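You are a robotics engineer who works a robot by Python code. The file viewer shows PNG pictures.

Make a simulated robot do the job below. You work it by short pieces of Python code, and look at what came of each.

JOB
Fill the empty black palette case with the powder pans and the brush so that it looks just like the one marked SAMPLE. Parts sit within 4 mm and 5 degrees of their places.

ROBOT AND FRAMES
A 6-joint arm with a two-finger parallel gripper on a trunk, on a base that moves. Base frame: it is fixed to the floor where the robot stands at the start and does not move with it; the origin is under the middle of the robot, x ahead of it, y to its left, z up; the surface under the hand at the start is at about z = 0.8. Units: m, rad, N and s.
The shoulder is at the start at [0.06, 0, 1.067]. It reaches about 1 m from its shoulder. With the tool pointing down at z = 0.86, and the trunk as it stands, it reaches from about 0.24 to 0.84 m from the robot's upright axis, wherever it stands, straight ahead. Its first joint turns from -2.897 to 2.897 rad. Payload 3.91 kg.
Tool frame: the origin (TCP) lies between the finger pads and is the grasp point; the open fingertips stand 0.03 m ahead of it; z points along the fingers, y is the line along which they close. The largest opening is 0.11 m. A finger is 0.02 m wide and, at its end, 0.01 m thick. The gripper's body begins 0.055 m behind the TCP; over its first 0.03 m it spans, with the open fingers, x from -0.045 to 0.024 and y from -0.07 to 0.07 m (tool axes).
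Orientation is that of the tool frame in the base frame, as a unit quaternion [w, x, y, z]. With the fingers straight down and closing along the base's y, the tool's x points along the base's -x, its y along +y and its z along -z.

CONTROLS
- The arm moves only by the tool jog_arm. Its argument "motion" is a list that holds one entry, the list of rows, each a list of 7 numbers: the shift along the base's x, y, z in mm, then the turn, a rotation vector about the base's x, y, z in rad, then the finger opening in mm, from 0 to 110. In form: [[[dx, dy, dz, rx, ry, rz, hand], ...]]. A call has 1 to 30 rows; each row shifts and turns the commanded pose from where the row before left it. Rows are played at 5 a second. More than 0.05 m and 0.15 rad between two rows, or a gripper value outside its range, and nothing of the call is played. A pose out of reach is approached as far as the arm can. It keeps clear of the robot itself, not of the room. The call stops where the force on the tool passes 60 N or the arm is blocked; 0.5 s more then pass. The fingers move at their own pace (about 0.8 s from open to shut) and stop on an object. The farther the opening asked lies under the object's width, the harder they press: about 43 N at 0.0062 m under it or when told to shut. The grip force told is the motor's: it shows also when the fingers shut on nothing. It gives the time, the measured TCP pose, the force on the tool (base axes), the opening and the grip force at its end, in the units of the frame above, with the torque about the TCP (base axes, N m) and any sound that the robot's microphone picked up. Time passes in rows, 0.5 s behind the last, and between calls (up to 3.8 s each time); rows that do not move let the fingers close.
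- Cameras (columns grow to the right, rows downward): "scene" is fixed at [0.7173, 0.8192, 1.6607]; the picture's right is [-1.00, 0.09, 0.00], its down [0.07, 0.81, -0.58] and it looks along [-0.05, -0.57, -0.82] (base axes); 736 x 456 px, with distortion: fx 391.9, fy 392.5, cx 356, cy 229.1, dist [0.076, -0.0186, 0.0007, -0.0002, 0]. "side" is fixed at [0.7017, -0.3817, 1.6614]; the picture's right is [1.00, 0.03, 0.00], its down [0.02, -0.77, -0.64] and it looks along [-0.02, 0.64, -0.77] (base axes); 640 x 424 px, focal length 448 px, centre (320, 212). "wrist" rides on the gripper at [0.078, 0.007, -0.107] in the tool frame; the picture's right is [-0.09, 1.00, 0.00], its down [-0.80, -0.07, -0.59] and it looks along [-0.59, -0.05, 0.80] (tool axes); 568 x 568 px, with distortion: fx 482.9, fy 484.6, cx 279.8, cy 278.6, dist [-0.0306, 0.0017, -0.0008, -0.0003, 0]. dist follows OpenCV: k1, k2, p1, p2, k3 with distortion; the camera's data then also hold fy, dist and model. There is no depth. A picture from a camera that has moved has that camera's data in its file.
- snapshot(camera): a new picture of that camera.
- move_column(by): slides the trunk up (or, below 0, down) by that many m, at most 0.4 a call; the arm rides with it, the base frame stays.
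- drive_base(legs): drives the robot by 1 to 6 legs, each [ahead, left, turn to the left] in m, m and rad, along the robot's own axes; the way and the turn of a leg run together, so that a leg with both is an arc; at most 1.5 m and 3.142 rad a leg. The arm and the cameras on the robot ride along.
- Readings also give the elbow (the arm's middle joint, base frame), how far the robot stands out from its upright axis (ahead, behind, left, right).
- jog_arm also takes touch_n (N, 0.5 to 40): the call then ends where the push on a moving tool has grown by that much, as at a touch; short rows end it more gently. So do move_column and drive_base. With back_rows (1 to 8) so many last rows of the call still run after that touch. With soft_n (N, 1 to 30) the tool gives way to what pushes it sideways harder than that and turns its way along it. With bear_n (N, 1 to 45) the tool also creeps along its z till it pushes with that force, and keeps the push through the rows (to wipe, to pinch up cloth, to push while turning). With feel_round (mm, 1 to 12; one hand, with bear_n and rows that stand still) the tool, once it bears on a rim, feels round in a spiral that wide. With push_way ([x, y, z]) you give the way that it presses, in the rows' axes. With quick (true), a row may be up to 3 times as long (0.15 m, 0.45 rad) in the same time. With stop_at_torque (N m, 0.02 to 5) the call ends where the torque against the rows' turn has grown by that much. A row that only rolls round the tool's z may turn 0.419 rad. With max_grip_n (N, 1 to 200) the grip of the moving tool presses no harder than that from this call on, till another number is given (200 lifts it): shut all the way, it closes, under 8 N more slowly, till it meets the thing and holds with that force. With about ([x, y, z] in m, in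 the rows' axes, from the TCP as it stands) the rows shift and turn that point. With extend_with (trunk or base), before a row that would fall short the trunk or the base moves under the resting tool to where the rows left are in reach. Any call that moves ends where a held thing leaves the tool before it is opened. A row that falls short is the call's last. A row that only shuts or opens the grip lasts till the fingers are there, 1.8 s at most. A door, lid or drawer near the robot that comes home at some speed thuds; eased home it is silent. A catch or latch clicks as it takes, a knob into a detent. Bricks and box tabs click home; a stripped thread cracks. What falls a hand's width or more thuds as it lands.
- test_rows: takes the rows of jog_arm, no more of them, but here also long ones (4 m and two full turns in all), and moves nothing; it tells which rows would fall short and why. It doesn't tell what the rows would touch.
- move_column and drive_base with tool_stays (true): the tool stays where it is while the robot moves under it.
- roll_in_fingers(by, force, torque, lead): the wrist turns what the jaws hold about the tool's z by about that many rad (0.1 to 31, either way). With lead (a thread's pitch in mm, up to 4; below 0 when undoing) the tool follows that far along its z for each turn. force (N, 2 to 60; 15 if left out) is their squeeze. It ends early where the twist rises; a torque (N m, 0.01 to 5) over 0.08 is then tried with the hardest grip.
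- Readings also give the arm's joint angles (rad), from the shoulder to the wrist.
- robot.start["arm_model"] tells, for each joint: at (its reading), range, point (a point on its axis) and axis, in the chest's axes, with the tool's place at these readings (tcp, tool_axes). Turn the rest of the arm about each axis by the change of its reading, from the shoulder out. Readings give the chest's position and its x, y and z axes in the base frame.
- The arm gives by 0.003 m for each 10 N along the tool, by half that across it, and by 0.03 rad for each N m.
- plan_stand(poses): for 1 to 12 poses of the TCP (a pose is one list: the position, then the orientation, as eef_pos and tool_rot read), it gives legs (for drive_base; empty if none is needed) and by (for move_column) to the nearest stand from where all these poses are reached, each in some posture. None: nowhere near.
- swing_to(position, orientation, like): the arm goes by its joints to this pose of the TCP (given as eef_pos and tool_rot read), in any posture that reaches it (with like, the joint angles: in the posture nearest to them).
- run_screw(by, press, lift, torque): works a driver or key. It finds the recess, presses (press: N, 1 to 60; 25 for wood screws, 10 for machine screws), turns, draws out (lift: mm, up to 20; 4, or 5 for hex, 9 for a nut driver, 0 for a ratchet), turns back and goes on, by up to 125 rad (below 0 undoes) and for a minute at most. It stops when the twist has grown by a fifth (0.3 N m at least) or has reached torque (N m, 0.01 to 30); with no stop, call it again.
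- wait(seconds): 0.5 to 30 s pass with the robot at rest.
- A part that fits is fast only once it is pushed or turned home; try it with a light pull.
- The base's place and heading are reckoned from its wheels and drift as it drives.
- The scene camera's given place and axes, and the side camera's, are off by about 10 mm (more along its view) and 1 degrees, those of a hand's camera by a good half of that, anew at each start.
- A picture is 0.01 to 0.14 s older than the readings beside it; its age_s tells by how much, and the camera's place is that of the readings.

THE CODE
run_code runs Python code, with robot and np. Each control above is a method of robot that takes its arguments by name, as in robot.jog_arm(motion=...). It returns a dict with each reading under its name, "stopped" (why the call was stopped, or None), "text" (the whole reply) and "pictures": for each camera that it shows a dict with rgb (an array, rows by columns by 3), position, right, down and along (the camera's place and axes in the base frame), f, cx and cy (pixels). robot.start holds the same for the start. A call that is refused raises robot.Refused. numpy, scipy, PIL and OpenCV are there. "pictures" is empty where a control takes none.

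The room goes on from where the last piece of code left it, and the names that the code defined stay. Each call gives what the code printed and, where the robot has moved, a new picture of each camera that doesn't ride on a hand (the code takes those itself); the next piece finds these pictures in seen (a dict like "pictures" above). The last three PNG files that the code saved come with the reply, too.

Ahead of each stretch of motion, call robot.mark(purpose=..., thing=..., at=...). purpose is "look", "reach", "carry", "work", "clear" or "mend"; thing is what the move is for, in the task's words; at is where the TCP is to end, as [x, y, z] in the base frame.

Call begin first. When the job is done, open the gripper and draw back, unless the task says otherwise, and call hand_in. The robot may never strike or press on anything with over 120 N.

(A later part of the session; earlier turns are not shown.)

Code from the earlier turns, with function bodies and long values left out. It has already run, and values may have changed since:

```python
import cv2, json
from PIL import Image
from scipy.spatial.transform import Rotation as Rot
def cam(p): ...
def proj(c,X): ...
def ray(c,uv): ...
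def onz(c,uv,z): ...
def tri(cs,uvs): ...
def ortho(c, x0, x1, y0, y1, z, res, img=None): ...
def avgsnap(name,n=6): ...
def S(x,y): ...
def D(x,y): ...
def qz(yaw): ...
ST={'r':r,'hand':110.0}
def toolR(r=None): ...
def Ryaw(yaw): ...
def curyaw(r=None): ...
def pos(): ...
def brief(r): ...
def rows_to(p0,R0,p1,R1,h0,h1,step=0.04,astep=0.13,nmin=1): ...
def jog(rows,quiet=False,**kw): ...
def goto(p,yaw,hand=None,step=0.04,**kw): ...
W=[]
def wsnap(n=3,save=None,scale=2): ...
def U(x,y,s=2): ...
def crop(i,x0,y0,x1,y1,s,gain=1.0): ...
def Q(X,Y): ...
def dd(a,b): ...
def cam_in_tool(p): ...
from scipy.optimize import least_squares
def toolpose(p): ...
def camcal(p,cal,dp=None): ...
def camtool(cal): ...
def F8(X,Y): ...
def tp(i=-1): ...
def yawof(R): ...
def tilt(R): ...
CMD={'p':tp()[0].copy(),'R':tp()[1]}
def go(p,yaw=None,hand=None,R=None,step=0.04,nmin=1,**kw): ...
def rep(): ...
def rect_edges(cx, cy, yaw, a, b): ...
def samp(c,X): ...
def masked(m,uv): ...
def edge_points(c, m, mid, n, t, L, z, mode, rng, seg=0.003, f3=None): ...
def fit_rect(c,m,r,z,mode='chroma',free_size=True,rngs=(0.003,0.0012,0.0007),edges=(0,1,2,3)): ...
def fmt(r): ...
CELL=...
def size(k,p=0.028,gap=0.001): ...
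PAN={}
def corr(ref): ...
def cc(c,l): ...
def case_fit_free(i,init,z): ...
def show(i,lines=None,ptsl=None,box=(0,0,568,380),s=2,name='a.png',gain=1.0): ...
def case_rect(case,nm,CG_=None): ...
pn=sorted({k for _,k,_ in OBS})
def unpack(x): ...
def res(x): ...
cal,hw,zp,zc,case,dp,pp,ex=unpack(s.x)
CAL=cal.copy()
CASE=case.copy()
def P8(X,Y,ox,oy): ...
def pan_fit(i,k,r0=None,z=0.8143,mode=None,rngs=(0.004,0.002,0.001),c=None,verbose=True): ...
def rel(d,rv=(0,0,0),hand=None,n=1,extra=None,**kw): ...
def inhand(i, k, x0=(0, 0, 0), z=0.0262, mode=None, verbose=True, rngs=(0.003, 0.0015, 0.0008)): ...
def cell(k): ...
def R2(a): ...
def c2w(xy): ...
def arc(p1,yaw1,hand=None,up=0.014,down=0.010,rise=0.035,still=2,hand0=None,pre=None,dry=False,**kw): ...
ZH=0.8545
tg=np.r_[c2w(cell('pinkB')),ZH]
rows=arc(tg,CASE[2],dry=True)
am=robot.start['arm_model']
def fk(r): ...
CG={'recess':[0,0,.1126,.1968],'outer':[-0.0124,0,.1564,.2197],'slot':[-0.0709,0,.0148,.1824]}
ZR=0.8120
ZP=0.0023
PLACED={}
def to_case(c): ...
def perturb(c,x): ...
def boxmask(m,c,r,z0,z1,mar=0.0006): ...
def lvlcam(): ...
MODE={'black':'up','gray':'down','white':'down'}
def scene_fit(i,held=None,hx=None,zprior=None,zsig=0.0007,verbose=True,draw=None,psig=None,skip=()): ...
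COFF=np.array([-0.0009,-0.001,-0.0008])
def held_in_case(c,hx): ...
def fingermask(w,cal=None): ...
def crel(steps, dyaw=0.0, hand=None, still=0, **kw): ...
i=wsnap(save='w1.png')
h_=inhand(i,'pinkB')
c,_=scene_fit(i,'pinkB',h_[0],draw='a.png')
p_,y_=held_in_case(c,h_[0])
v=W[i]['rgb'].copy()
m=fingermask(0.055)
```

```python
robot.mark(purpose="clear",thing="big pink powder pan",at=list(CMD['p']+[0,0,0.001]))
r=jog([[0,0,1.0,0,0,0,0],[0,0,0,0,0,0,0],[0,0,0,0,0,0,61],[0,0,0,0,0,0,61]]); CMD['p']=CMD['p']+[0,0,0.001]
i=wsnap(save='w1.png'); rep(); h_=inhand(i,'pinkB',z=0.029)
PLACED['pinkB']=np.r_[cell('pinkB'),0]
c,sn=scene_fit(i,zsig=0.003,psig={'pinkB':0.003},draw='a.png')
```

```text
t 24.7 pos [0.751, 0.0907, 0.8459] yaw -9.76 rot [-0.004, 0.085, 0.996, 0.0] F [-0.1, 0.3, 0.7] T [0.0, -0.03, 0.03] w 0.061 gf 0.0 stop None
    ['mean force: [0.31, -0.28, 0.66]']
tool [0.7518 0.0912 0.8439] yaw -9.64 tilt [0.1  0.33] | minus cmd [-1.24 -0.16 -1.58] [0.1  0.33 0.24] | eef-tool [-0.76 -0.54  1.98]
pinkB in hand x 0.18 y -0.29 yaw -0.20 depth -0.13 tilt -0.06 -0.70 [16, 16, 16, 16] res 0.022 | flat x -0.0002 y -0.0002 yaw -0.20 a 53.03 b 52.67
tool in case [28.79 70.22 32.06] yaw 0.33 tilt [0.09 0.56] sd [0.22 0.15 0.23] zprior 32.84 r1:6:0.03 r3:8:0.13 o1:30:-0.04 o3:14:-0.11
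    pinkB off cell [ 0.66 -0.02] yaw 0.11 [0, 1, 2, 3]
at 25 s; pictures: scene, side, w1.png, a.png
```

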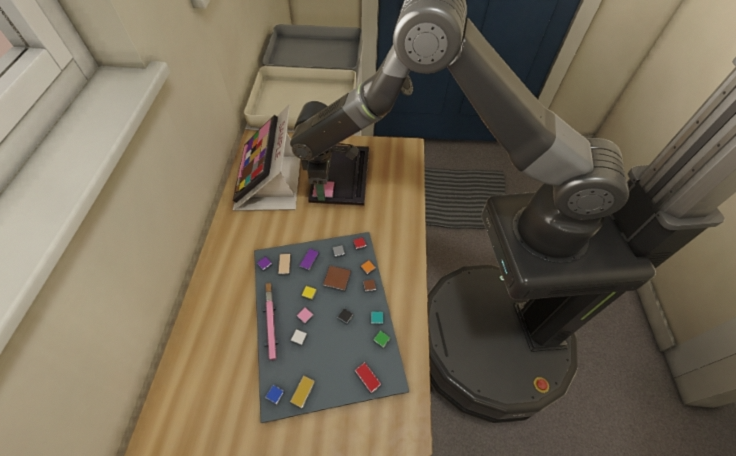

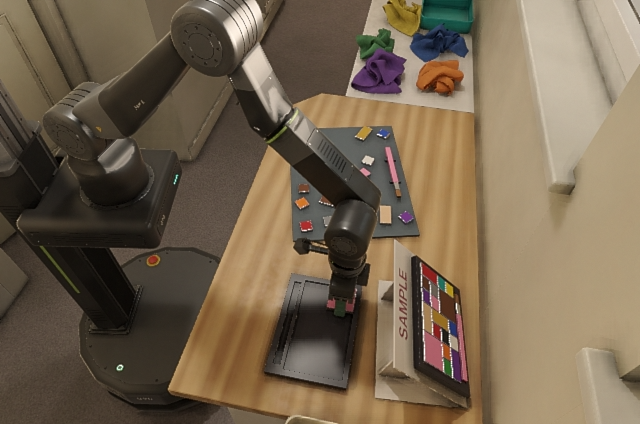

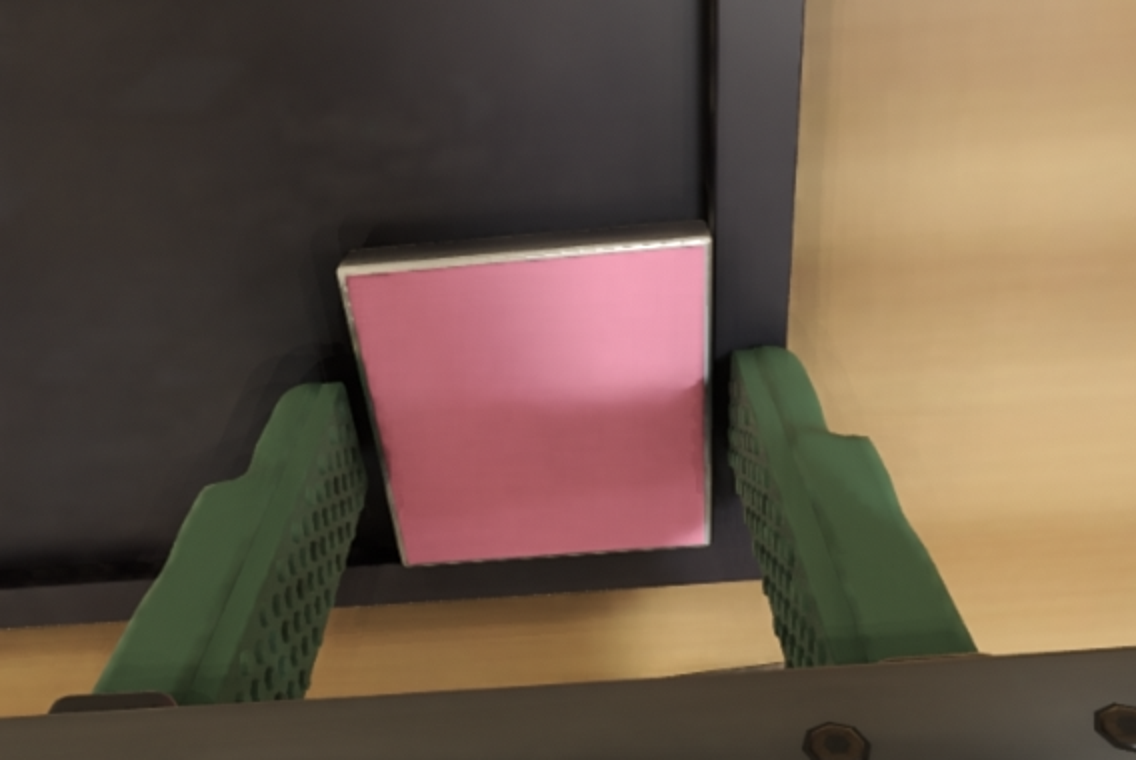

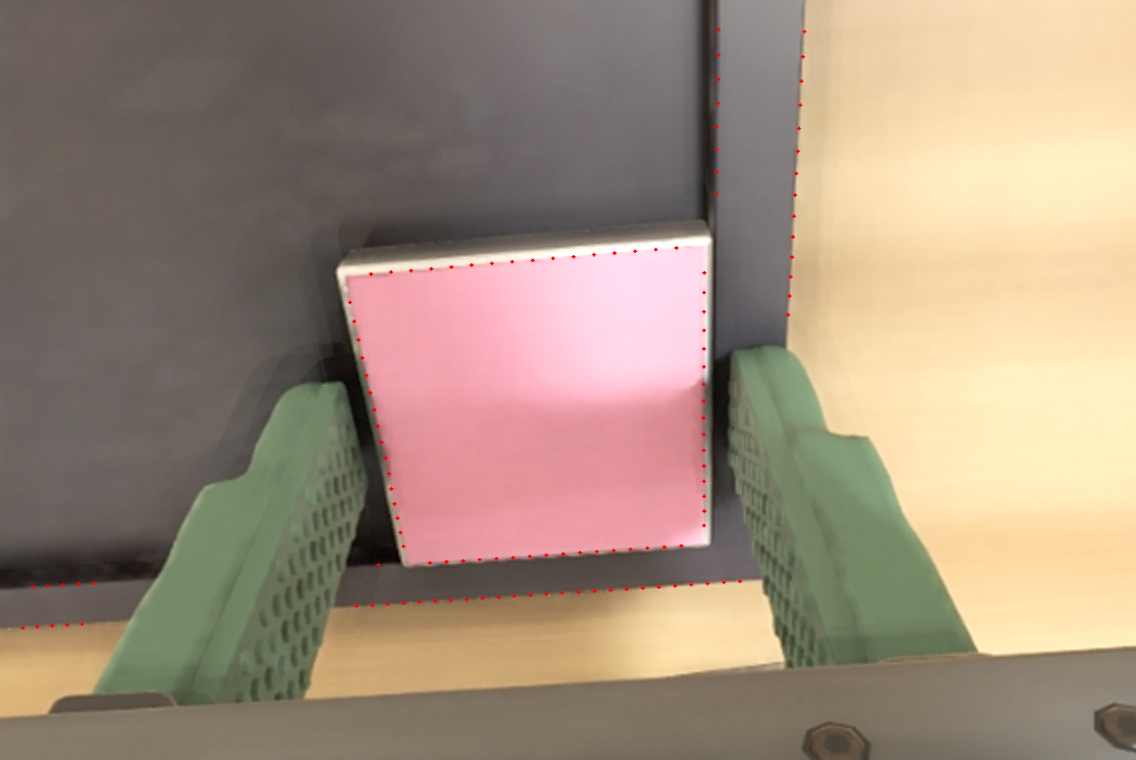

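```python
i=len(W)-1
c,sn=scene_fit(i,zsig=0.003,psig={'pinkB':0.003},verbose=False)
import matplotlib; 
```

```text
Traceback (most recent call last):
  File "code24", line 4, in <module>
    import matplotlib;
    ^^^^^^^^^^^^^^^^^
ModuleNotFoundError: No module named 'matplotlib'
at 25 s; pictures: none, as the robot has not moved
```

```python
i=len(W)-1
A=np.hstack([crop(i,0,255,80,325,8,2.2),crop(i,160,255,240,325,8,2.2)])
B=np.hstack([crop(i,320,90,400,190,8,2.0),crop(i,320,215,400,315,8,2.0)])
Image.fromarray(np.vstack([A,B])).save('a.png')
zs=np.arange(0.002,-0.012,-0.0005)
def wallprof(c,x,ys):
    P_=np.array([[[x,y,z] for y in ys] for z in zs]); V,_=samp(c,P_); return V.mean((1,2))
print(np.round(zs*1e3,1))
print(np.round(wallprof(c,0.0563,np.arange(-0.02,-0.005,0.001)),0))
cc1=to_case(camcal(W[1],CAL,dp[1]))
print(np.round(wallprof(cc1,0.0563,np.arange(-0.06,0.06,0.001)),0))
print(np.round(wallprof(cc1,-0.0635,np.arange(-0.06,0.06,0.001)),0))
```

```text
[  2.    1.5   1.    0.5   0.   -0.5  -1.   -1.5  -2.   -2.5  -3.   -3.5  -4.   -4.5  -5.   -5.5  -6.   -6.5  -7.   -7.5  -8.   -8.5  -9.   -9.5 -10.  -10.5
 -11.  -11.5]
[46. 47. 46. 41. 30. 19. 15. 13. 12. 11. 10. 11. 11. 11. 12. 12. 14. 15. 17. 18. 18. 18. 19. 20. 22. 24. 26. 27.]
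[59. 60. 59. 54. 44. 32. 23. 17. 15. 15. 15. 14. 14. 15. 18. 24. 30. 35. 37. 37. 38. 38. 39. 40. 40. 41. 43. 44.]
[68. 64. 58. 49. 40. 31. 25. 21. 18. 16. 16. 16. 17. 18. 21. 25. 30. 35. 40. 43. 44. 44. 43. 42. 42. 42. 42. 42.]
at 25 s; pictures: a.png
```

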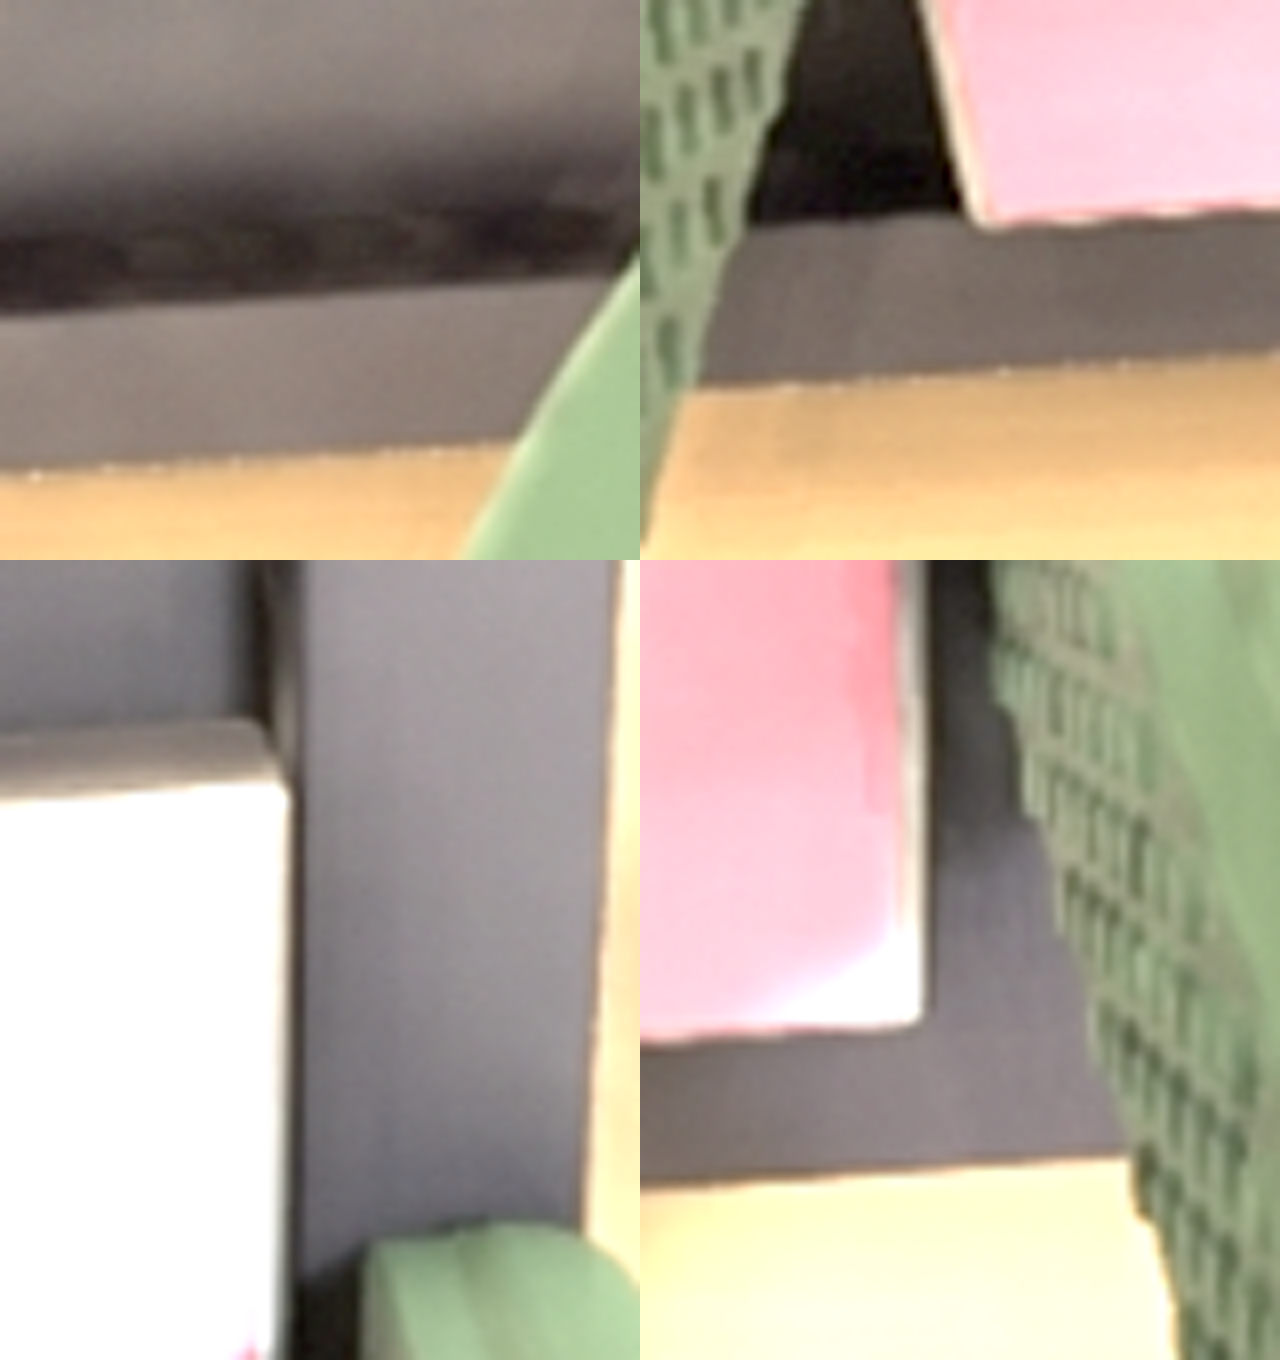

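```python
PLACED['pinkB']=sn['pinkB'][0].copy(); DONE=['pinkB']
dC=np.array([0.0011,0.00015,-0.002]); CAL[:3]+=dC
sh=(Ryaw(CASE[2]).as_matrix()@dC); CASE[:2]+=sh[:2]; ZR+=sh[2]; ZM=0.8143+sh[2]
for k in PAN: PAN[k][:2]+=sh[:2]
for j,k in enumerate(pn): PAN[k][:3]=np.r_[pp[j][:2]+sh[:2],pp[j][2]]
c,sn=scene_fit(len(W)-1,zsig=0.003); print(CASE,ZR,ZM)
# clearance of the hand to the sample's card
HB=np.array([[x,y,z] for x in(-0.052,-0.01,0.03) for y in np.linspace(-0.078,0.078,7) for z in(-0.055,-0.085,-0.12,-0.16)]+[[x,y,z] for x in(0.05,0.11) for y in(-0.03,0.04) for z in(-0.085,-0.13)]+[[x,y,0.03] for x in(-0.03,0.03) for y in(-0.045,0.045)])
CARD=np.array([[0.840+(0.822-0.840)*u+dx,0.140+(-0.116-0.140)*u,z] for u in np.linspace(0,1,40) for dx,z in[(0,0.953),(0.025,0.93),(0.05,0.92),(0.075,0.90),(0.1,0.875),(0.15,0.83),(0,0.88),(0,0.82)]])
from scipy.spatial import cKDTree
KT=cKDTree(CARD)
def clear(p,R): return KT.query(p+R.apply(HB))[0].min()
def arc(p1,yaw1,hand=None,up=0.014,down=0.010,rise=0.03,still=2,hand0=None,pre=None,dry=False,**kw):
    p0=CMD['p'].copy(); R0=CMD['R']; p1=np.array(p1,float); R1=Ryaw(yaw1)
    h0=ST['hand'] if hand0 is None else hand0; h=h0 if hand is None else hand
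    a=p0+[0,0,up]; b=p1+[0,0,down]; zt=max(a[2],b[2])+rise; rv=(R1*R0.inv()).as_rotvec()
    need=min(0.028,clear(p0,R0)-0.002,clear(p1,R1)-0.002); u=np.linspace(0,1,300)[:,None]
    lo,hi=(a,b) if a[1]<b[1] else (b,a)
    for lam in np.linspace(0,1.3,14):
        q_lo=lo[:2]+0.06*(hi-lo)[:2]; q_hi=hi[:2]-0.06*(hi-lo)[:2]
        corner=np.array([min(lo[0],0.745),min(hi[1],0.36)])
        q_lo=q_lo+lam*(corner-q_lo)*0.85; q_hi=q_hi+lam*(corner-q_hi)*0.5
        q0,q1=(q_lo,q_hi) if a[1]<b[1] else (q_hi,q_lo)
        B=np.array([a,[*q0,zt],[*q1,zt],b])
        C=(1-u)**3*B[0]+3*u*(1-u)**2*B[1]+3*u*u*(1-u)*B[2]+u**3*B[3]; sl=np.r_[0,np.cumsum(np.linalg.norm(np.diff(C,axis=0),axis=1))]
        cl=min(clear(C[j],Rot.from_rotvec(rv*sl[j]/sl[-1])*R0) for j in range(0,300,6))
        if cl>=need: break
    else: raise RuntimeError('no clear path %.3f'%cl)
    n=4
    while True:
        w=np.minimum(1,np.minimum((np.arange(n)+1.2)/2.6,(n-np.arange(n)+0.0)/2.8)); f=np.r_[0,np.cumsum(w)/w.sum()]
        if np.diff(f).max()*sl[-1]<0.047 and np.diff(f).max()*np.linalg.norm(rv)<0.14: break
        n+=1
    Pn=np.stack([np.interp(f*sl[-1],sl,C[:,j]) for j in range(3)],1)
    rows=list(pre or [])+([[0,0,up*1000,0,0,0,h0]] if up else [])
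    rows+=[list((Pn[j+1]-Pn[j])*1000)+list(rv*(f[j+1]-f[j]))+[h0 if j<1 else h] for j in range(n)]
    rows+=([[0,0,-down*1000,0,0,0,h]] if down else [])+[[0,0,0,0,0,0,h]]*still
    rows=[[float(v) for v in r] for r in rows]
    txt=robot.test_rows(motion=[rows])['text']
    if dry or 'every row is in reach' not in txt:
        print('lam',lam,'clear %.3f'%cl,len(rows),txt); print(np.round(Pn,3))
        if dry: return rows
        raise RuntimeError('reach')
    r=jog(rows,**kw); CMD['p']=p1; CMD['R']=R1
    return r
ZHP=ZM+0.03+0.011
def reach(k,yaw=None,opening=None,**kw):
    p=np.r_[PAN[k][:2],ZHP]-COFF
    if yaw is not None: PAN[k][2]=yaw
    robot.mark(purpose="reach",thing=NAME[k],at=[float(p[0]),float(p[1]),float(ZM+0.0262)])
    arc(p,PAN[k][2],hand=opening or size(k)[1]*1000+9,**kw)
    i=wsnap(save='w1.png'); rep(); return i
NAME={k:n+' powder pan' for k,n in dict(pinkB='big pink',tan='long tan',purpleS='small purple',brownS='small brown',redL='long red',redS='small red',gold='long gold',pinkS='small pink',gray='grey',green='green',orange='orange',black='black',brownB='big brown',teal='teal',purpleL='long purple',white='white',blue='blue',yellow='yellow').items()}
PAN['tan'][2]=np.radians(-1)
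_=arc(np.r_[PAN['tan'][:2],ZHP],PAN['tan'][2],dry=True); print(clear(CMD['p'],CMD['R']))
```

```text
tool in case [29.88 70.07 30.05] yaw 0.33 tilt [0.09 0.56] sd [0.2  0.13 0.23] zprior 30.84 r1:7:0.03 r3:9:0.17 o1:30:-0.04 o3:14:-0.11
    pinkB off cell [ 0.67 -0.03] yaw 0.11 [0, 1, 2, 3]
[ 0.71018894  0.02683174 -0.17243332] 0.8140000000000001 0.8163
lam 0.8 clear 0.028 12 every row is in reach
[[0.753 0.091 0.86 ]
 [0.753 0.111 0.864]
 [0.755 0.148 0.872]
 [0.761 0.19  0.88 ]
 [0.772 0.232 0.886]
 [0.792 0.272 0.889]
 [0.821 0.304 0.884]
 [0.847 0.318 0.875]
 [0.861 0.321 0.867]]
0.029198399376598193
at 25 s; pictures: scene, side
```

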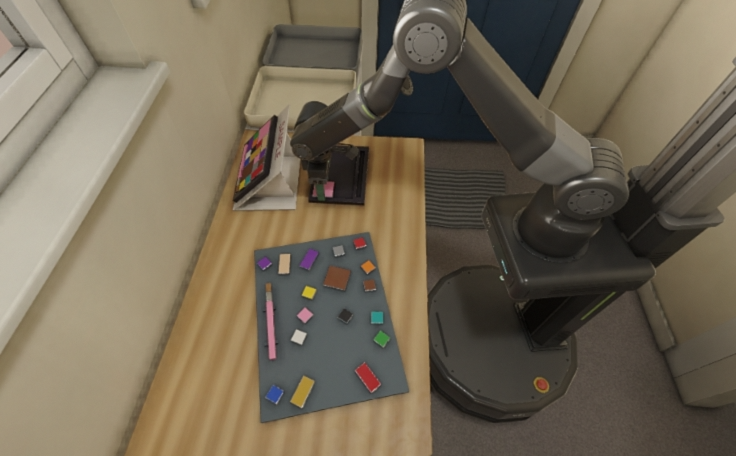

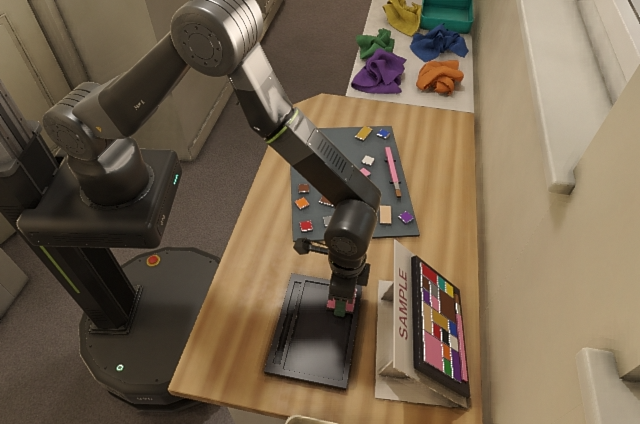

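```python
i=reach('tan')
def hover_fit(i,k,verbose=True):
    zt=(W[i]['eef'][2]+tp(i)[0][2]+CMD['p'][2]+COFF[2])/3
    t,R=tp(i); yw=yawof(R); x0=R2(-yw)@(PAN[k][:2]-t[:2])
    x,dep,EP=inhand(i,k,x0=(x0[0],x0[1],PAN[k][2]-yw),z=zt-ZM,rngs=(0.005,0.003,0.0015,0.0008),verbose=verbose)
    print('height over the pan: by size %.2f, by pose %.2f'%(-x[3]*1e3,(zt-ZM)*1e3))
    show(i,ptsl=EP,name='w1.png')
    return x,zt-ZM
hx,hz=hover_fit(i,'tan')
```

```text
t 27.8 pos [0.8614, 0.3204, 0.8581] yaw -0.92 rot [-0.001, 0.008, 1.0, 0.0] F [-0.3, -0.4, 0.5] T [0.01, -0.04, -0.02] w 0.0638 gf 0.0 stop None
    ['mean force: [0.41, -0.05, 0.06]']
tool [0.8613 0.3218 0.8564] yaw -0.97 tilt [0.06 0.02] | minus cmd [-0.29 -0.54 -1.74] [0.06 0.02 0.03] | eef-tool [ 0.14 -1.4   1.74]
tan in hand x -3.16 y -0.48 yaw -1.89 depth -10.96 tilt 0.11 -0.95 [16, 16, 7, 7] res 0.031 | flat x -0.0030 y -0.0005 yaw -1.95 a 25.26 b 53.08
height over the pan: by size 40.66, by pose 40.95
at 28 s; pictures: scene, side, w1.png
```

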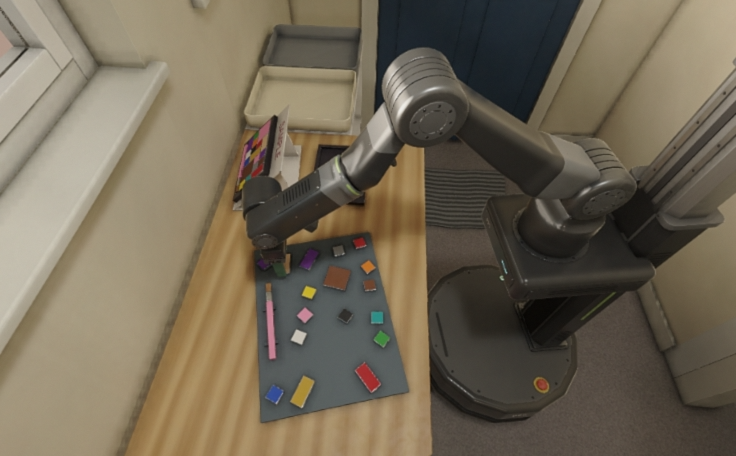

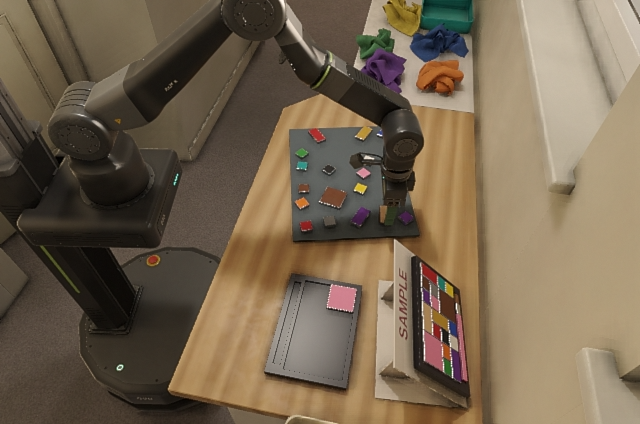

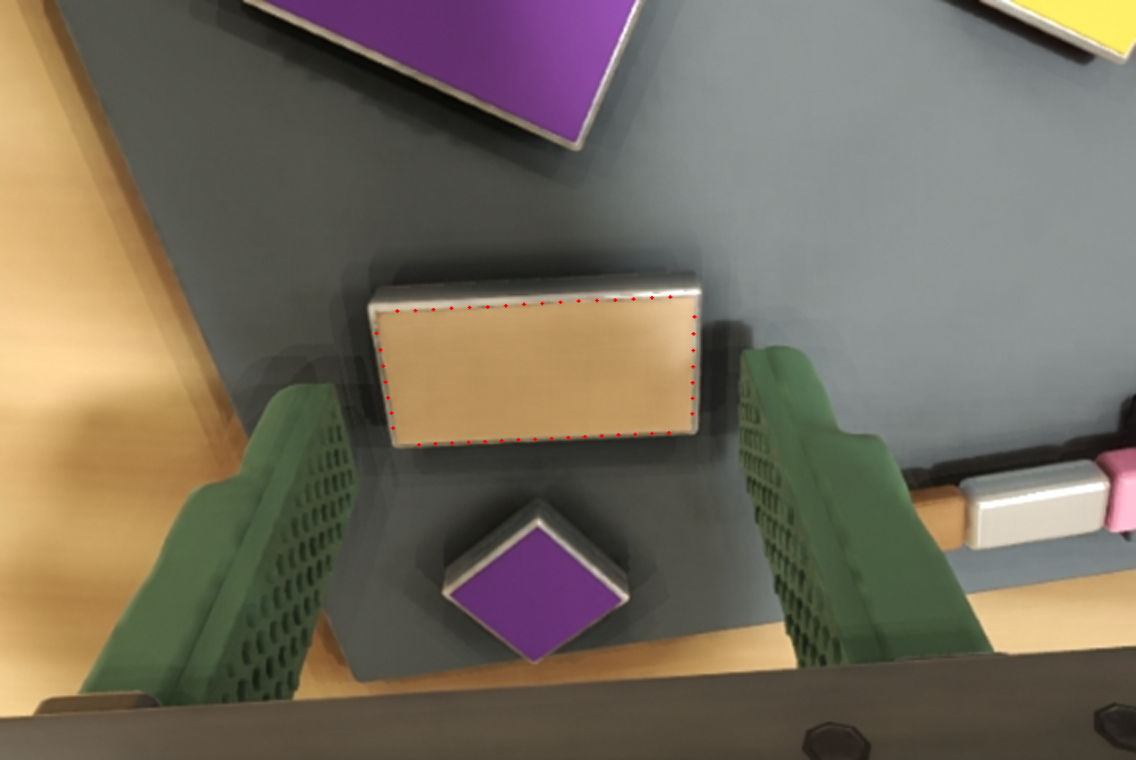

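```python
def inhand(i,k,x0=(0,0,0),z=0.0262,mode=None,verbose=True,rngs=(0.003,0.0015,0.0008),zsig=0.002):
    c=lvlcam(); c['rgb']=W[i]['rgb']
    a,b=size(k); mode=mode or MODE.get(k,'chroma'); ins=0 if mode=='down' else 0.002
    if not ins: z=z+0.0003
    m=fingermask(max(W[i]['w'],b+0.0003))
    r_,EP,e=fit_rect(c,m,[*x0,a-ins,b-ins],-z,mode,rngs=rngs)
    def f(x):
        Rm=Rot.from_rotvec([x[4],x[5],x[2]]).as_matrix(); o=np.array([x[0],x[1],x[3]]); cc_=dict(c); cc_['t']=Rm.T@(c['t']-o); cc_['R']=c['R']@Rm
        E=rect_edges(0,0,0,a-ins,b-ins)
        return np.concatenate([((onz(cc_,EP[j],-0.0003 if (j==0 or not ins) else 0)[:,:2]-E[j][0])@E[j][1])/0.0001 for j in range(4) if len(EP[j])]+[x[4:6]/0.007,[(x[3]+z-(0 if ins else .0003))/zsig]])
    s=least_squares(f,[r_[0],r_[1],r_[2],-z,0,0],x_scale=[1e-3,1e-3,.02,1e-3,.02,.02],loss='soft_l1'); x=s.x
    dep=(0.03+x[3]-0.0003)
    if verbose: print(k,'in hand x %.2f y %.2f yaw %.2f depth %.2f tilt %.2f %.2f'%(x[0]*1e3,x[1]*1e3,np.degrees(x[2]),dep*1e3,*np.degrees(x[4:6])),[len(a) for a in EP],'res %.3f'%(np.median(np.abs(s.fun))*.1),'| flat',fmt(r_))
    return x,dep,EP
def update_mat(i,skip=()):
    c=camcal(W[i],CAL); m=fingermask(W[i]['w'])
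    for k in PAN:
        if k in DONE or k in skip or k in MODE: continue
        if masked(m,proj(c,np.r_[PAN[k][:2],ZM])): continue
        try: r_,EP,e=fit_rect(c,m,PAN[k]-[0,0,0,.002,.002],ZM,'chroma',rngs=(0.005,0.003,0.002,0.001))
        except Exception as ex: continue
        if sum(len(a)>2 for a in EP)>=3 and np.abs(r_[3:]+.002-PAN[k][3:]).max()<0.0008:
            print('  mat',k,np.round((r_[:2]-PAN[k][:2])*1e3,1),round(np.degrees(r_[2]-PAN[k][2]),1)); PAN[k][:3]=r_[:3]
def grasp(k,hx,hz,depth=0.0035):
    h=(hz-hx[3])/2; yw=yawof(CMD['R'])
    # keep the pan on its viewing ray when the height is changed
    ct=lvlcam()['t']; xy=ct[:2]+(hx[:2]-ct[:2])*(ct[2]+h)/(ct[2]-hx[3])
    d=R2(yw)@xy*1000; dz=-(h-(0.03-depth-0.0003))*1000; H=ST['hand']
    rows=[[d[0],d[1],dz*0.45,0,0,hx[2],H],[0,0,dz*0.35,0,0,0,H],[0,0,dz*0.2,0,0,0,H],[0,0,0,0,0,0,H],[0,0,0,0,0,0,0]]
    jog(rows,max_grip_n=10); CMD['p']=CMD['p']+np.r_[d,dz]/1000; CMD['R']=Rot.from_euler('z',hx[2])*CMD['R']
    i=wsnap(); rep(); x,dep,EP=inhand(i,k); show(i,ptsl=EP,name='w1.png'); return x
update_mat(i,skip=['tan'])
hx,hz=hover_fit(i,'tan')
hx=grasp('tan',hx,hz)
```

```text
mat purpleS [-3.4  2.1] -1.7
tan in hand x -3.09 y -0.48 yaw -1.91 depth -10.96 tilt 0.07 -0.38 [16, 16, 7, 7] res 0.033 | flat x -0.0030 y -0.0005 yaw -1.95 a 25.26 b 53.08
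height over the pan: by size 40.66, by pose 40.95
t 29.8 pos [0.8564, 0.3217, 0.8422] yaw -2.86 rot [-0.003, 0.025, 1.0, 0.0] F [-0.1, 1.2, 1.7] T [0.03, -0.02, 0.01] w 0.0549 gf 10.9 stop None
    ['mean force: [-0.1, 0.06, 0.07]']
tool [0.8571 0.3205 0.841 ] yaw -2.82 tilt [-0.05  0.28] | minus cmd [-1.47 -1.43 -2.47] [-0.05  0.28  0.09] | eef-tool [-0.66  1.23  1.18]
tan in hand x -1.92 y -1111.76 yaw -0.14 depth 3.50 tilt 0.07 0.00 [16, 16, 0, 0] res 0.022 | flat x 0.0014 y -0.0000 yaw -0.18 a 25.38 b 53.00
at 30 s; pictures: scene, side, w1.png
```

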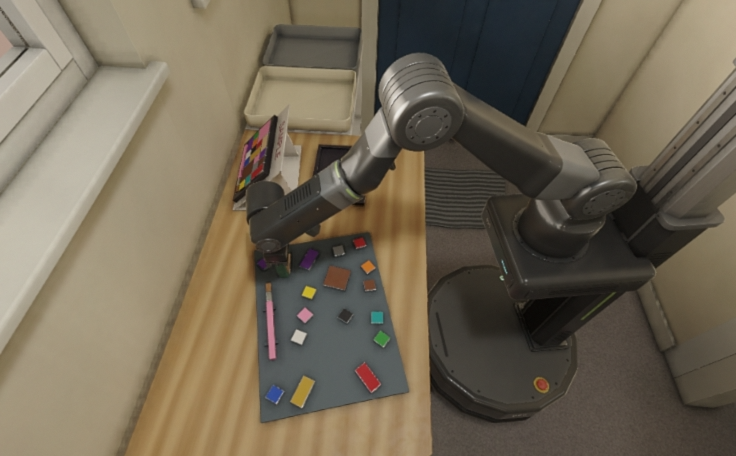

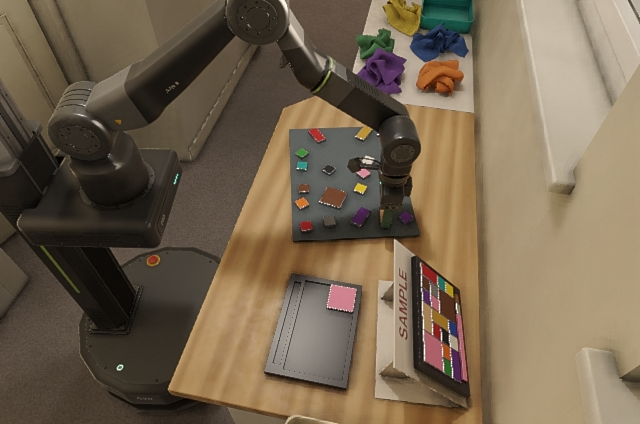

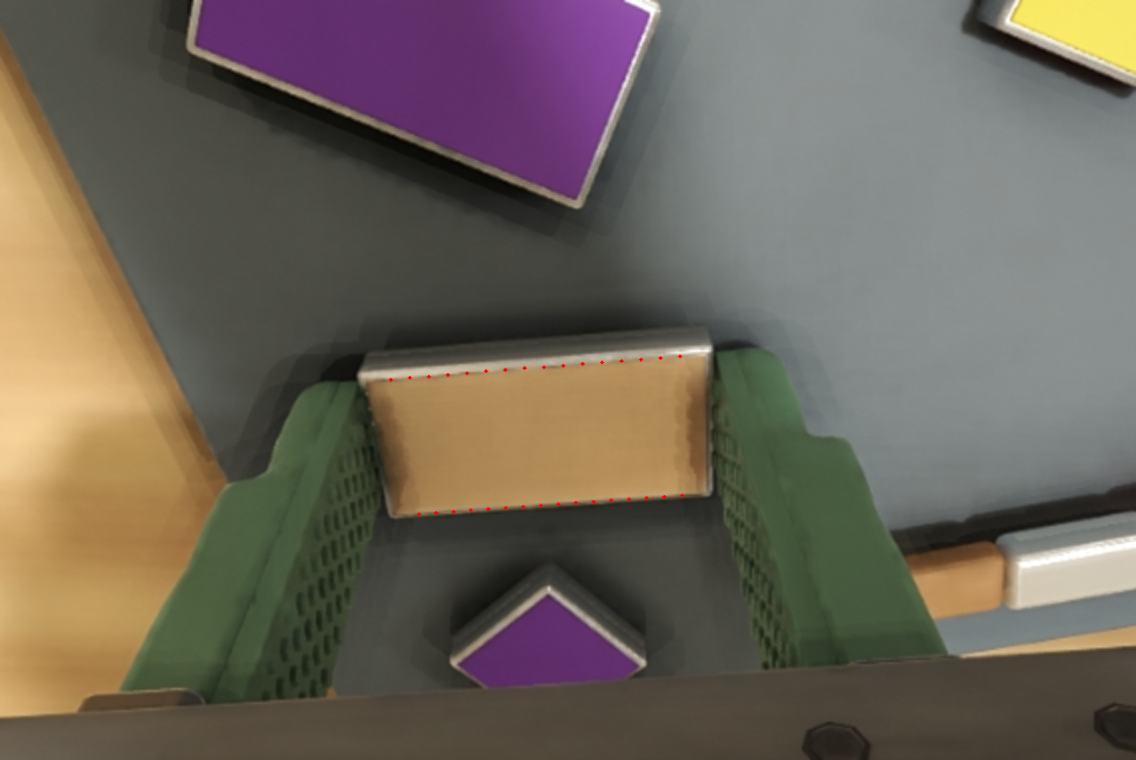

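```python
def held_fit(i,k,x0=0.0,z=0.0262,verbose=True,zsig=0.001):
    c=lvlcam(); c['rgb']=W[i]['rgb']; a,b=size(k); mode=MODE.get(k,'chroma'); ins=0 if mode=='down' else 0.002
    x=np.array([x0,-0.0001,-0.002,-z,0,0])
    for rx,ry in [(0.003,0.0007),(0.001,0.0005),(0.0005,0.0005)]:
        def loc(x):
            Rm=Rot.from_rotvec([x[4],x[5],x[2]]).as_matrix(); o=np.array([x[0],x[1],x[3]]); d=dict(c); d['t']=Rm.T@(c['t']-o); d['R']=c['R']@Rm; return d
        E=rect_edges(0,0,0,a-ins,b-ins); zz=[-0.0003 if (j==0 or not ins) else 0 for j in range(4)]
        EP=[edge_points(loc(x),None,*E[j],zz[j],mode,rx if j<2 else ry,seg=0.0025) for j in range(4)]
        def f(x):
            d=loc(x)
            return np.concatenate([((onz(d,EP[j],zz[j])[:,:2]-E[j][0])@E[j][1])/(0.00015 if j<2 else 0.0001) for j in range(4) if len(EP[j])]+[x[4:6]/0.007,[(x[3]+z)/zsig,(x[1]+0.0001)/0.0003,(x[0]-x0)/0.01]])
        s=least_squares(f,x,x_scale=[1e-3,1e-3,.02,1e-3,.02,.02],loss='soft_l1'); x=s.x
    d=loc(x); rs=[round(float(np.median((onz(d,EP[j],zz[j])[:,:2]-E[j][0])@E[j][1])*1e3),2) if len(EP[j]) else None for j in range(4)]
    if verbose: print(k,'held x %.2f y %.2f yaw %.2f depth %.2f tilt %.2f %.2f'%(x[0]*1e3,x[1]*1e3,np.degrees(x[2]),(0.0297+x[3])*1e3,*np.degrees(x[4:6])),[len(a) for a in EP],rs)
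    return x,EP
hx,EP=held_fit(len(W)-1,'tan'); show(len(W)-1,ptsl=EP,box=(160,140,380,280),s=5)
held_fit(7,'pinkB',z=0.0245); held_fit(8,'pinkB',z=0.0245);
def grasp(k,hx,hz,depth=0.0035):
    h=(hz-hx[3])/2; yw=yawof(CMD['R'])
    ct=lvlcam()['t']; xy=ct[:2]+(hx[:2]-ct[:2])*(ct[2]+h)/(ct[2]-hx[3])
    d=R2(yw)@xy*1000; dz=-(h-(0.03-depth-0.0003))*1000; H=ST['hand']
    rows=[[d[0],d[1],dz*0.45,0,0,hx[2],H],[0,0,dz*0.35,0,0,0,H],[0,0,dz*0.2,0,0,0,H],[0,0,0,0,0,0,H],[0,0,0,0,0,0,0]]
    jog(rows,max_grip_n=10); CMD['p']=CMD['p']+np.r_[d,dz]/1000; CMD['R']=Rot.from_euler('z',hx[2])*CMD['R']
    i=wsnap(); rep(); x,EP=held_fit(i,k); show(i,ptsl=EP,name='w1.png'); return x
```

```text
tan held x 1.43 y -0.01 yaw -0.14 depth 3.60 tilt 0.07 -0.86 [19, 19, 8, 8] [0.0, 0.01, 0.01, 0.01]
pinkB held x -0.78 y -0.10 yaw -0.15 depth 5.14 tilt 0.11 -0.31 [19, 19, 19, 19] [0.02, 0.02, -0.01, 0.0]
pinkB held x -0.81 y -0.09 yaw -0.15 depth 5.19 tilt 0.10 -0.26 [19, 19, 19, 19] [0.01, 0.01, 0.01, 0.01]
at 30 s; pictures: a.png
```

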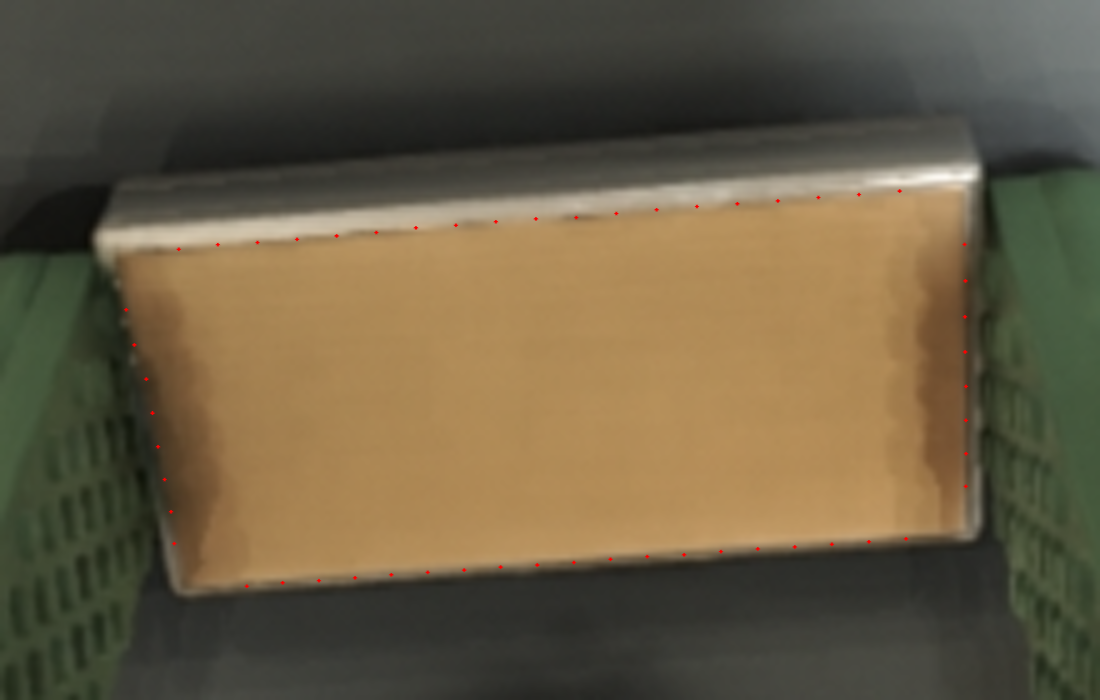

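```python
CB=np.array([-0.0014,-0.0007,-0.0015]); HIST=[]
def bias(c):
    return np.r_[c2w(c['tp'][:2]),c['tp'][2]+ZR]-CMD['p']
def look_held(k,hx,draw=True):
    i=wsnap(); hx,EP=held_fit(i,k,x0=hx[0],z=-hx[3])
    c,sn=scene_fit(i,k,hx,zprior=(W[i]['eef'][2]+tp(i)[0][2]+CMD['p'][2]+CB[2])/3,zsig=0.001,draw='w1.png' if draw else None)
    p_,y_=held_in_case(c,hx); b=bias(c); HIST.append((k,CMD['p'].copy(),b,np.degrees(yawof(c['tR'])+CASE[2]-yawof(CMD['R']))))
    bot=c['tp'][2]+hx[3]-0.0083
    print('>> off cell',np.round((p_[:2]-cell(k))*1e3,2),'yaw %.2f'%np.degrees(y_),'bottom %.2f tips %.2f'%(bot*1e3,(c['tp'][2]-0.03)*1e3),'bias',np.round(b*1e3,2),'%.2f'%HIST[-1][3])
    return dict(i=i,hx=hx,c=c,sn=sn,off=(p_[:2]-cell(k))*1e3,yaw=y_,tips=(c['tp'][2]-0.03)*1e3,bot=bot*1e3)
def carry(k,hx,off=(0,0),gap=2.6):
    ztool=ZR+0.0023+gap/1000+0.0083-hx[3]
    tg=np.r_[c2w(cell(k)+np.array(off)/1000-hx[:2]),ztool]-CB
    robot.mark(purpose="carry",thing=NAME[k],at=[float(tg[0]),float(tg[1]),float(ZR+0.033)])
    arc(tg,CASE[2]-hx[2]-np.radians(0.15),down=0.012)
    return look_held(k,hx)
L=carry('tan',hx,off=(-0.4,-0.6))
```

```text
Traceback (most recent call last):
  File "code30", line 18, in <module>
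    L=carry('tan',hx,off=(-0.4,-0.6))
  File "code30", line 16, in carry
    arc(tg,CASE[2]-hx[2]-np.radians(0.15),down=0.012)
    ~~~^^^^^^^^^^^^^^^^^^^^^^^^^^^^^^^^^^^^^^^^^^^^^^
  File "code26", line 29, in arc
    else: raise RuntimeError('no clear path %.3f'%cl)
          ^^^^^^^^^^^^^^^^^^^^^^^^^^^^^^^^^^^^^^^^^^^
RuntimeError: no clear path 0.021
at 30 s; pictures: none, as the robot has not moved
```

```python
for k in ['tan','purpleS','brownS','redL']:
    p=np.r_[c2w(cell(k)),0.85]; print(k,np.round(p,3),[round(clear(p+[0,0,dz],Ryaw(CASE[2])),3) for dz in(-0.003,0.01,0.03)],[round(clear(p+[0,dy,0.02],Ryaw(CASE[2])),3) for dy in(0.03,0.06,0.1,0.15,0.2)])
# project the hand's assumed box and the card into the fixed pictures of the pinkB release for a check
p=seen['side']; c=cam(p); im=cv2.resize(p['rgb'][130:330,300:480],None,fx=5,fy=5,interpolation=cv2.INTER_CUBIC)
p=seen['scene']; im2=cv2.resize(p['rgb'][130:330,200:380],None,fx=5,fy=5,interpolation=cv2.INTER_CUBIC)
Image.fromarray(np.hstack([im,im2])).save('a.png')
```

```text
tan [0.754 0.033 0.85 ] [np.float64(0.023), np.float64(0.02), np.float64(0.022)] [np.float64(0.021), np.float64(0.026), np.float64(0.032), np.float64(0.04), np.float64(0.049)]
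purpleS [ 0.747 -0.008  0.85 ] [np.float64(0.027), np.float64(0.024), np.float64(0.026)] [np.float64(0.025), np.float64(0.027), np.float64(0.033), np.float64(0.042), np.float64(0.05)]
brownS [ 0.742 -0.036  0.85 ] [np.float64(0.029), np.float64(0.027), np.float64(0.029)] [np.float64(0.028), np.float64(0.03), np.float64(0.033), np.float64(0.041), np.float64(0.049)]
redL [ 0.723 -0.061  0.85 ] [np.float64(0.045), np.float64(0.043), np.float64(0.044)] [np.float64(0.045), np.float64(0.047), np.float64(0.05), np.float64(0.055), np.float64(0.063)]
at 30 s; pictures: a.png
```

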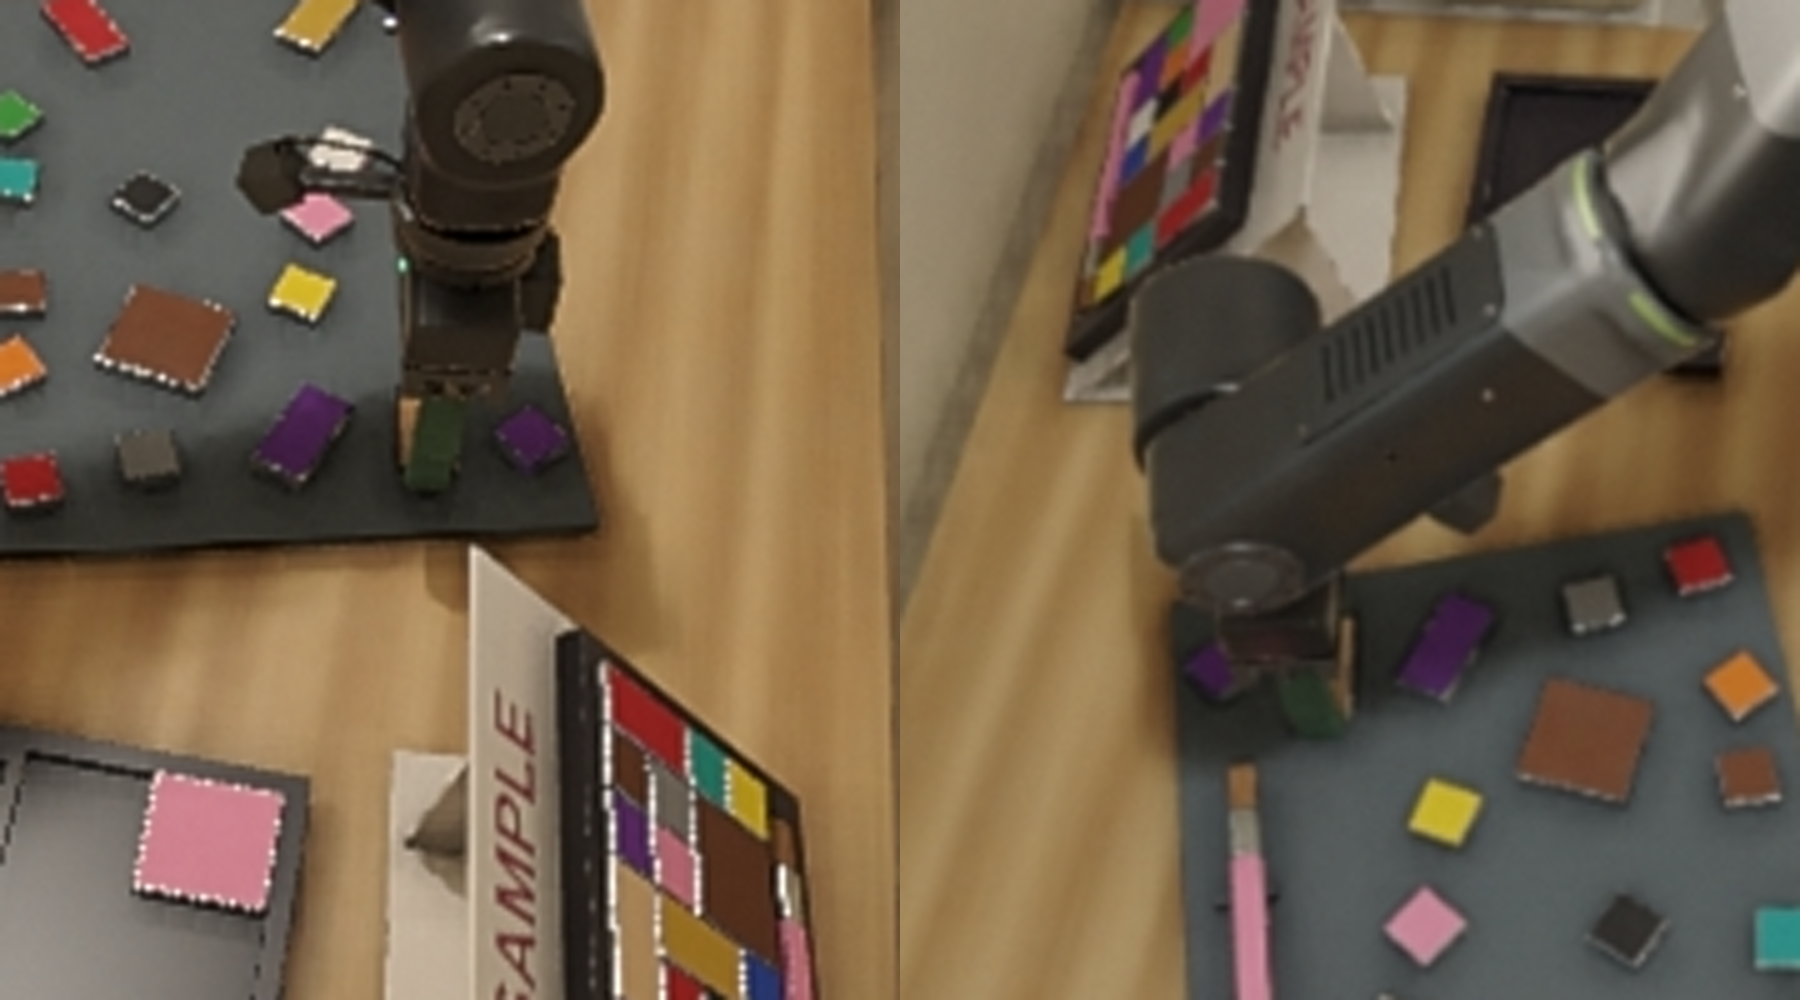

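```python
CARD=CARD+np.array([0.007,0.010,0]); KT=cKDTree(CARD)
_clear=clear
def clear(p,R): return KT.query(p+R.apply(HB))[0].min()
import inspect
def arc(p1,yaw1,hand=None,up=0.014,down=0.010,rise=0.03,still=2,hand0=None,pre=None,dry=False,**kw):
    p0=CMD['p'].copy(); R0=CMD['R']; p1=np.array(p1,float); R1=Ryaw(yaw1)
    h0=ST['hand'] if hand0 is None else hand0; h=h0 if hand is None else hand
    a=p0+[0,0,up]; b=p1+[0,0,down]; zt=max(a[2],b[2])+rise; rv=(R1*R0.inv()).as_rotvec()
    need=min(0.028,clear(p0,R0)-0.005,clear(p1,R1)-0.005); u=np.linspace(0,1,300)[:,None]
    lo,hi=(a,b) if a[1]<b[1] else (b,a)
    for lam in np.linspace(0,1.3,14):
        q_lo=lo[:2]+0.06*(hi-lo)[:2]; q_hi=hi[:2]-0.06*(hi-lo)[:2]
        corner=np.array([min(lo[0],0.745),min(hi[1],0.36)])
        q_lo=q_lo+lam*(corner-q_lo)*0.85; q_hi=q_hi+lam*(corner-q_hi)*0.5
        q0,q1=(q_lo,q_hi) if a[1]<b[1] else (q_hi,q_lo)
        B=np.array([a,[*q0,zt],[*q1,zt],b])
        C=(1-u)**3*B[0]+3*u*(1-u)**2*B[1]+3*u*u*(1-u)*B[2]+u**3*B[3]; sl=np.r_[0,np.cumsum(np.linalg.norm(np.diff(C,axis=0),axis=1))]
        cl=min(clear(C[j],Rot.from_rotvec(rv*sl[j]/sl[-1])*R0) for j in range(0,300,6))
        if cl>=need: break
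    else: raise RuntimeError('no clear path %.3f'%cl)
    n=4
    while True:
        w=np.minimum(1,np.minimum((np.arange(n)+1.2)/2.6,(n-np.arange(n)+0.0)/2.8)); f=np.r_[0,np.cumsum(w)/w.sum()]
        if np.diff(f).max()*sl[-1]<0.047 and np.diff(f).max()*np.linalg.norm(rv)<0.14: break
        n+=1
    Pn=np.stack([np.interp(f*sl[-1],sl,C[:,j]) for j in range(3)],1)
    rows=list(pre or [])+([[0,0,up*1000,0,0,0,h0]] if up else [])
    rows+=[list((Pn[j+1]-Pn[j])*1000)+list(rv*(f[j+1]-f[j]))+[h0 if j<1 else h] for j in range(n)]
    rows+=([[0,0,-down*700,0,0,0,h],[0,0,-down*300,0,0,0,h]] if down else [])+[[0,0,0,0,0,0,h]]*still
    rows=[[float(v) for v in r] for r in rows]
    txt=robot.test_rows(motion=[rows])['text']
    if dry or 'every row is in reach' not in txt:
        print('lam',lam,'clear %.3f'%cl,len(rows),txt); print(np.round(Pn,3))
        if dry: return rows
        raise RuntimeError('reach')
    r=jog(rows,**kw); CMD['p']=p1; CMD['R']=R1
    if r['stopped']: raise RuntimeError('stopped: %s'%r['stopped'])
    return r
L=carry('tan',hx,off=(-0.4,-0.6))
```

```text
t 33.4 pos [0.7514, 0.0309, 0.8547] yaw -9.76 rot [-0.003, 0.085, 0.996, 0.002] F [0.1, 0.4, 0.5] T [-0.04, -0.01, 0.02] w 0.0547 gf 10.6 stop None
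    ['mean force: [-0.23, -0.05, -0.19]']
tan held x 1.71 y -0.13 yaw -0.11 depth 1.88 tilt 0.08 -0.03 [19, 19, 8, 8] [0.01, -0.0, -0.0, -0.01]
tool in case [39.93 12.45 38.46] yaw 0.24 tilt [0.51 0.15] sd [0.36 0.23 0.48] zprior 40.17 r1:10:0.07 r3:3:0.12 o1:39:-0.02 o3:9:-0.12
    pinkB off cell [0.41 0.52] yaw 0.22 [0, 1, 2, 3]
>> off cell [-0.45 -1.36] yaw 0.13 bottom 2.34 tips 8.46 bias [-1.8  -1.6  -2.34] 0.26
at 33 s; pictures: scene, side, w1.png
```

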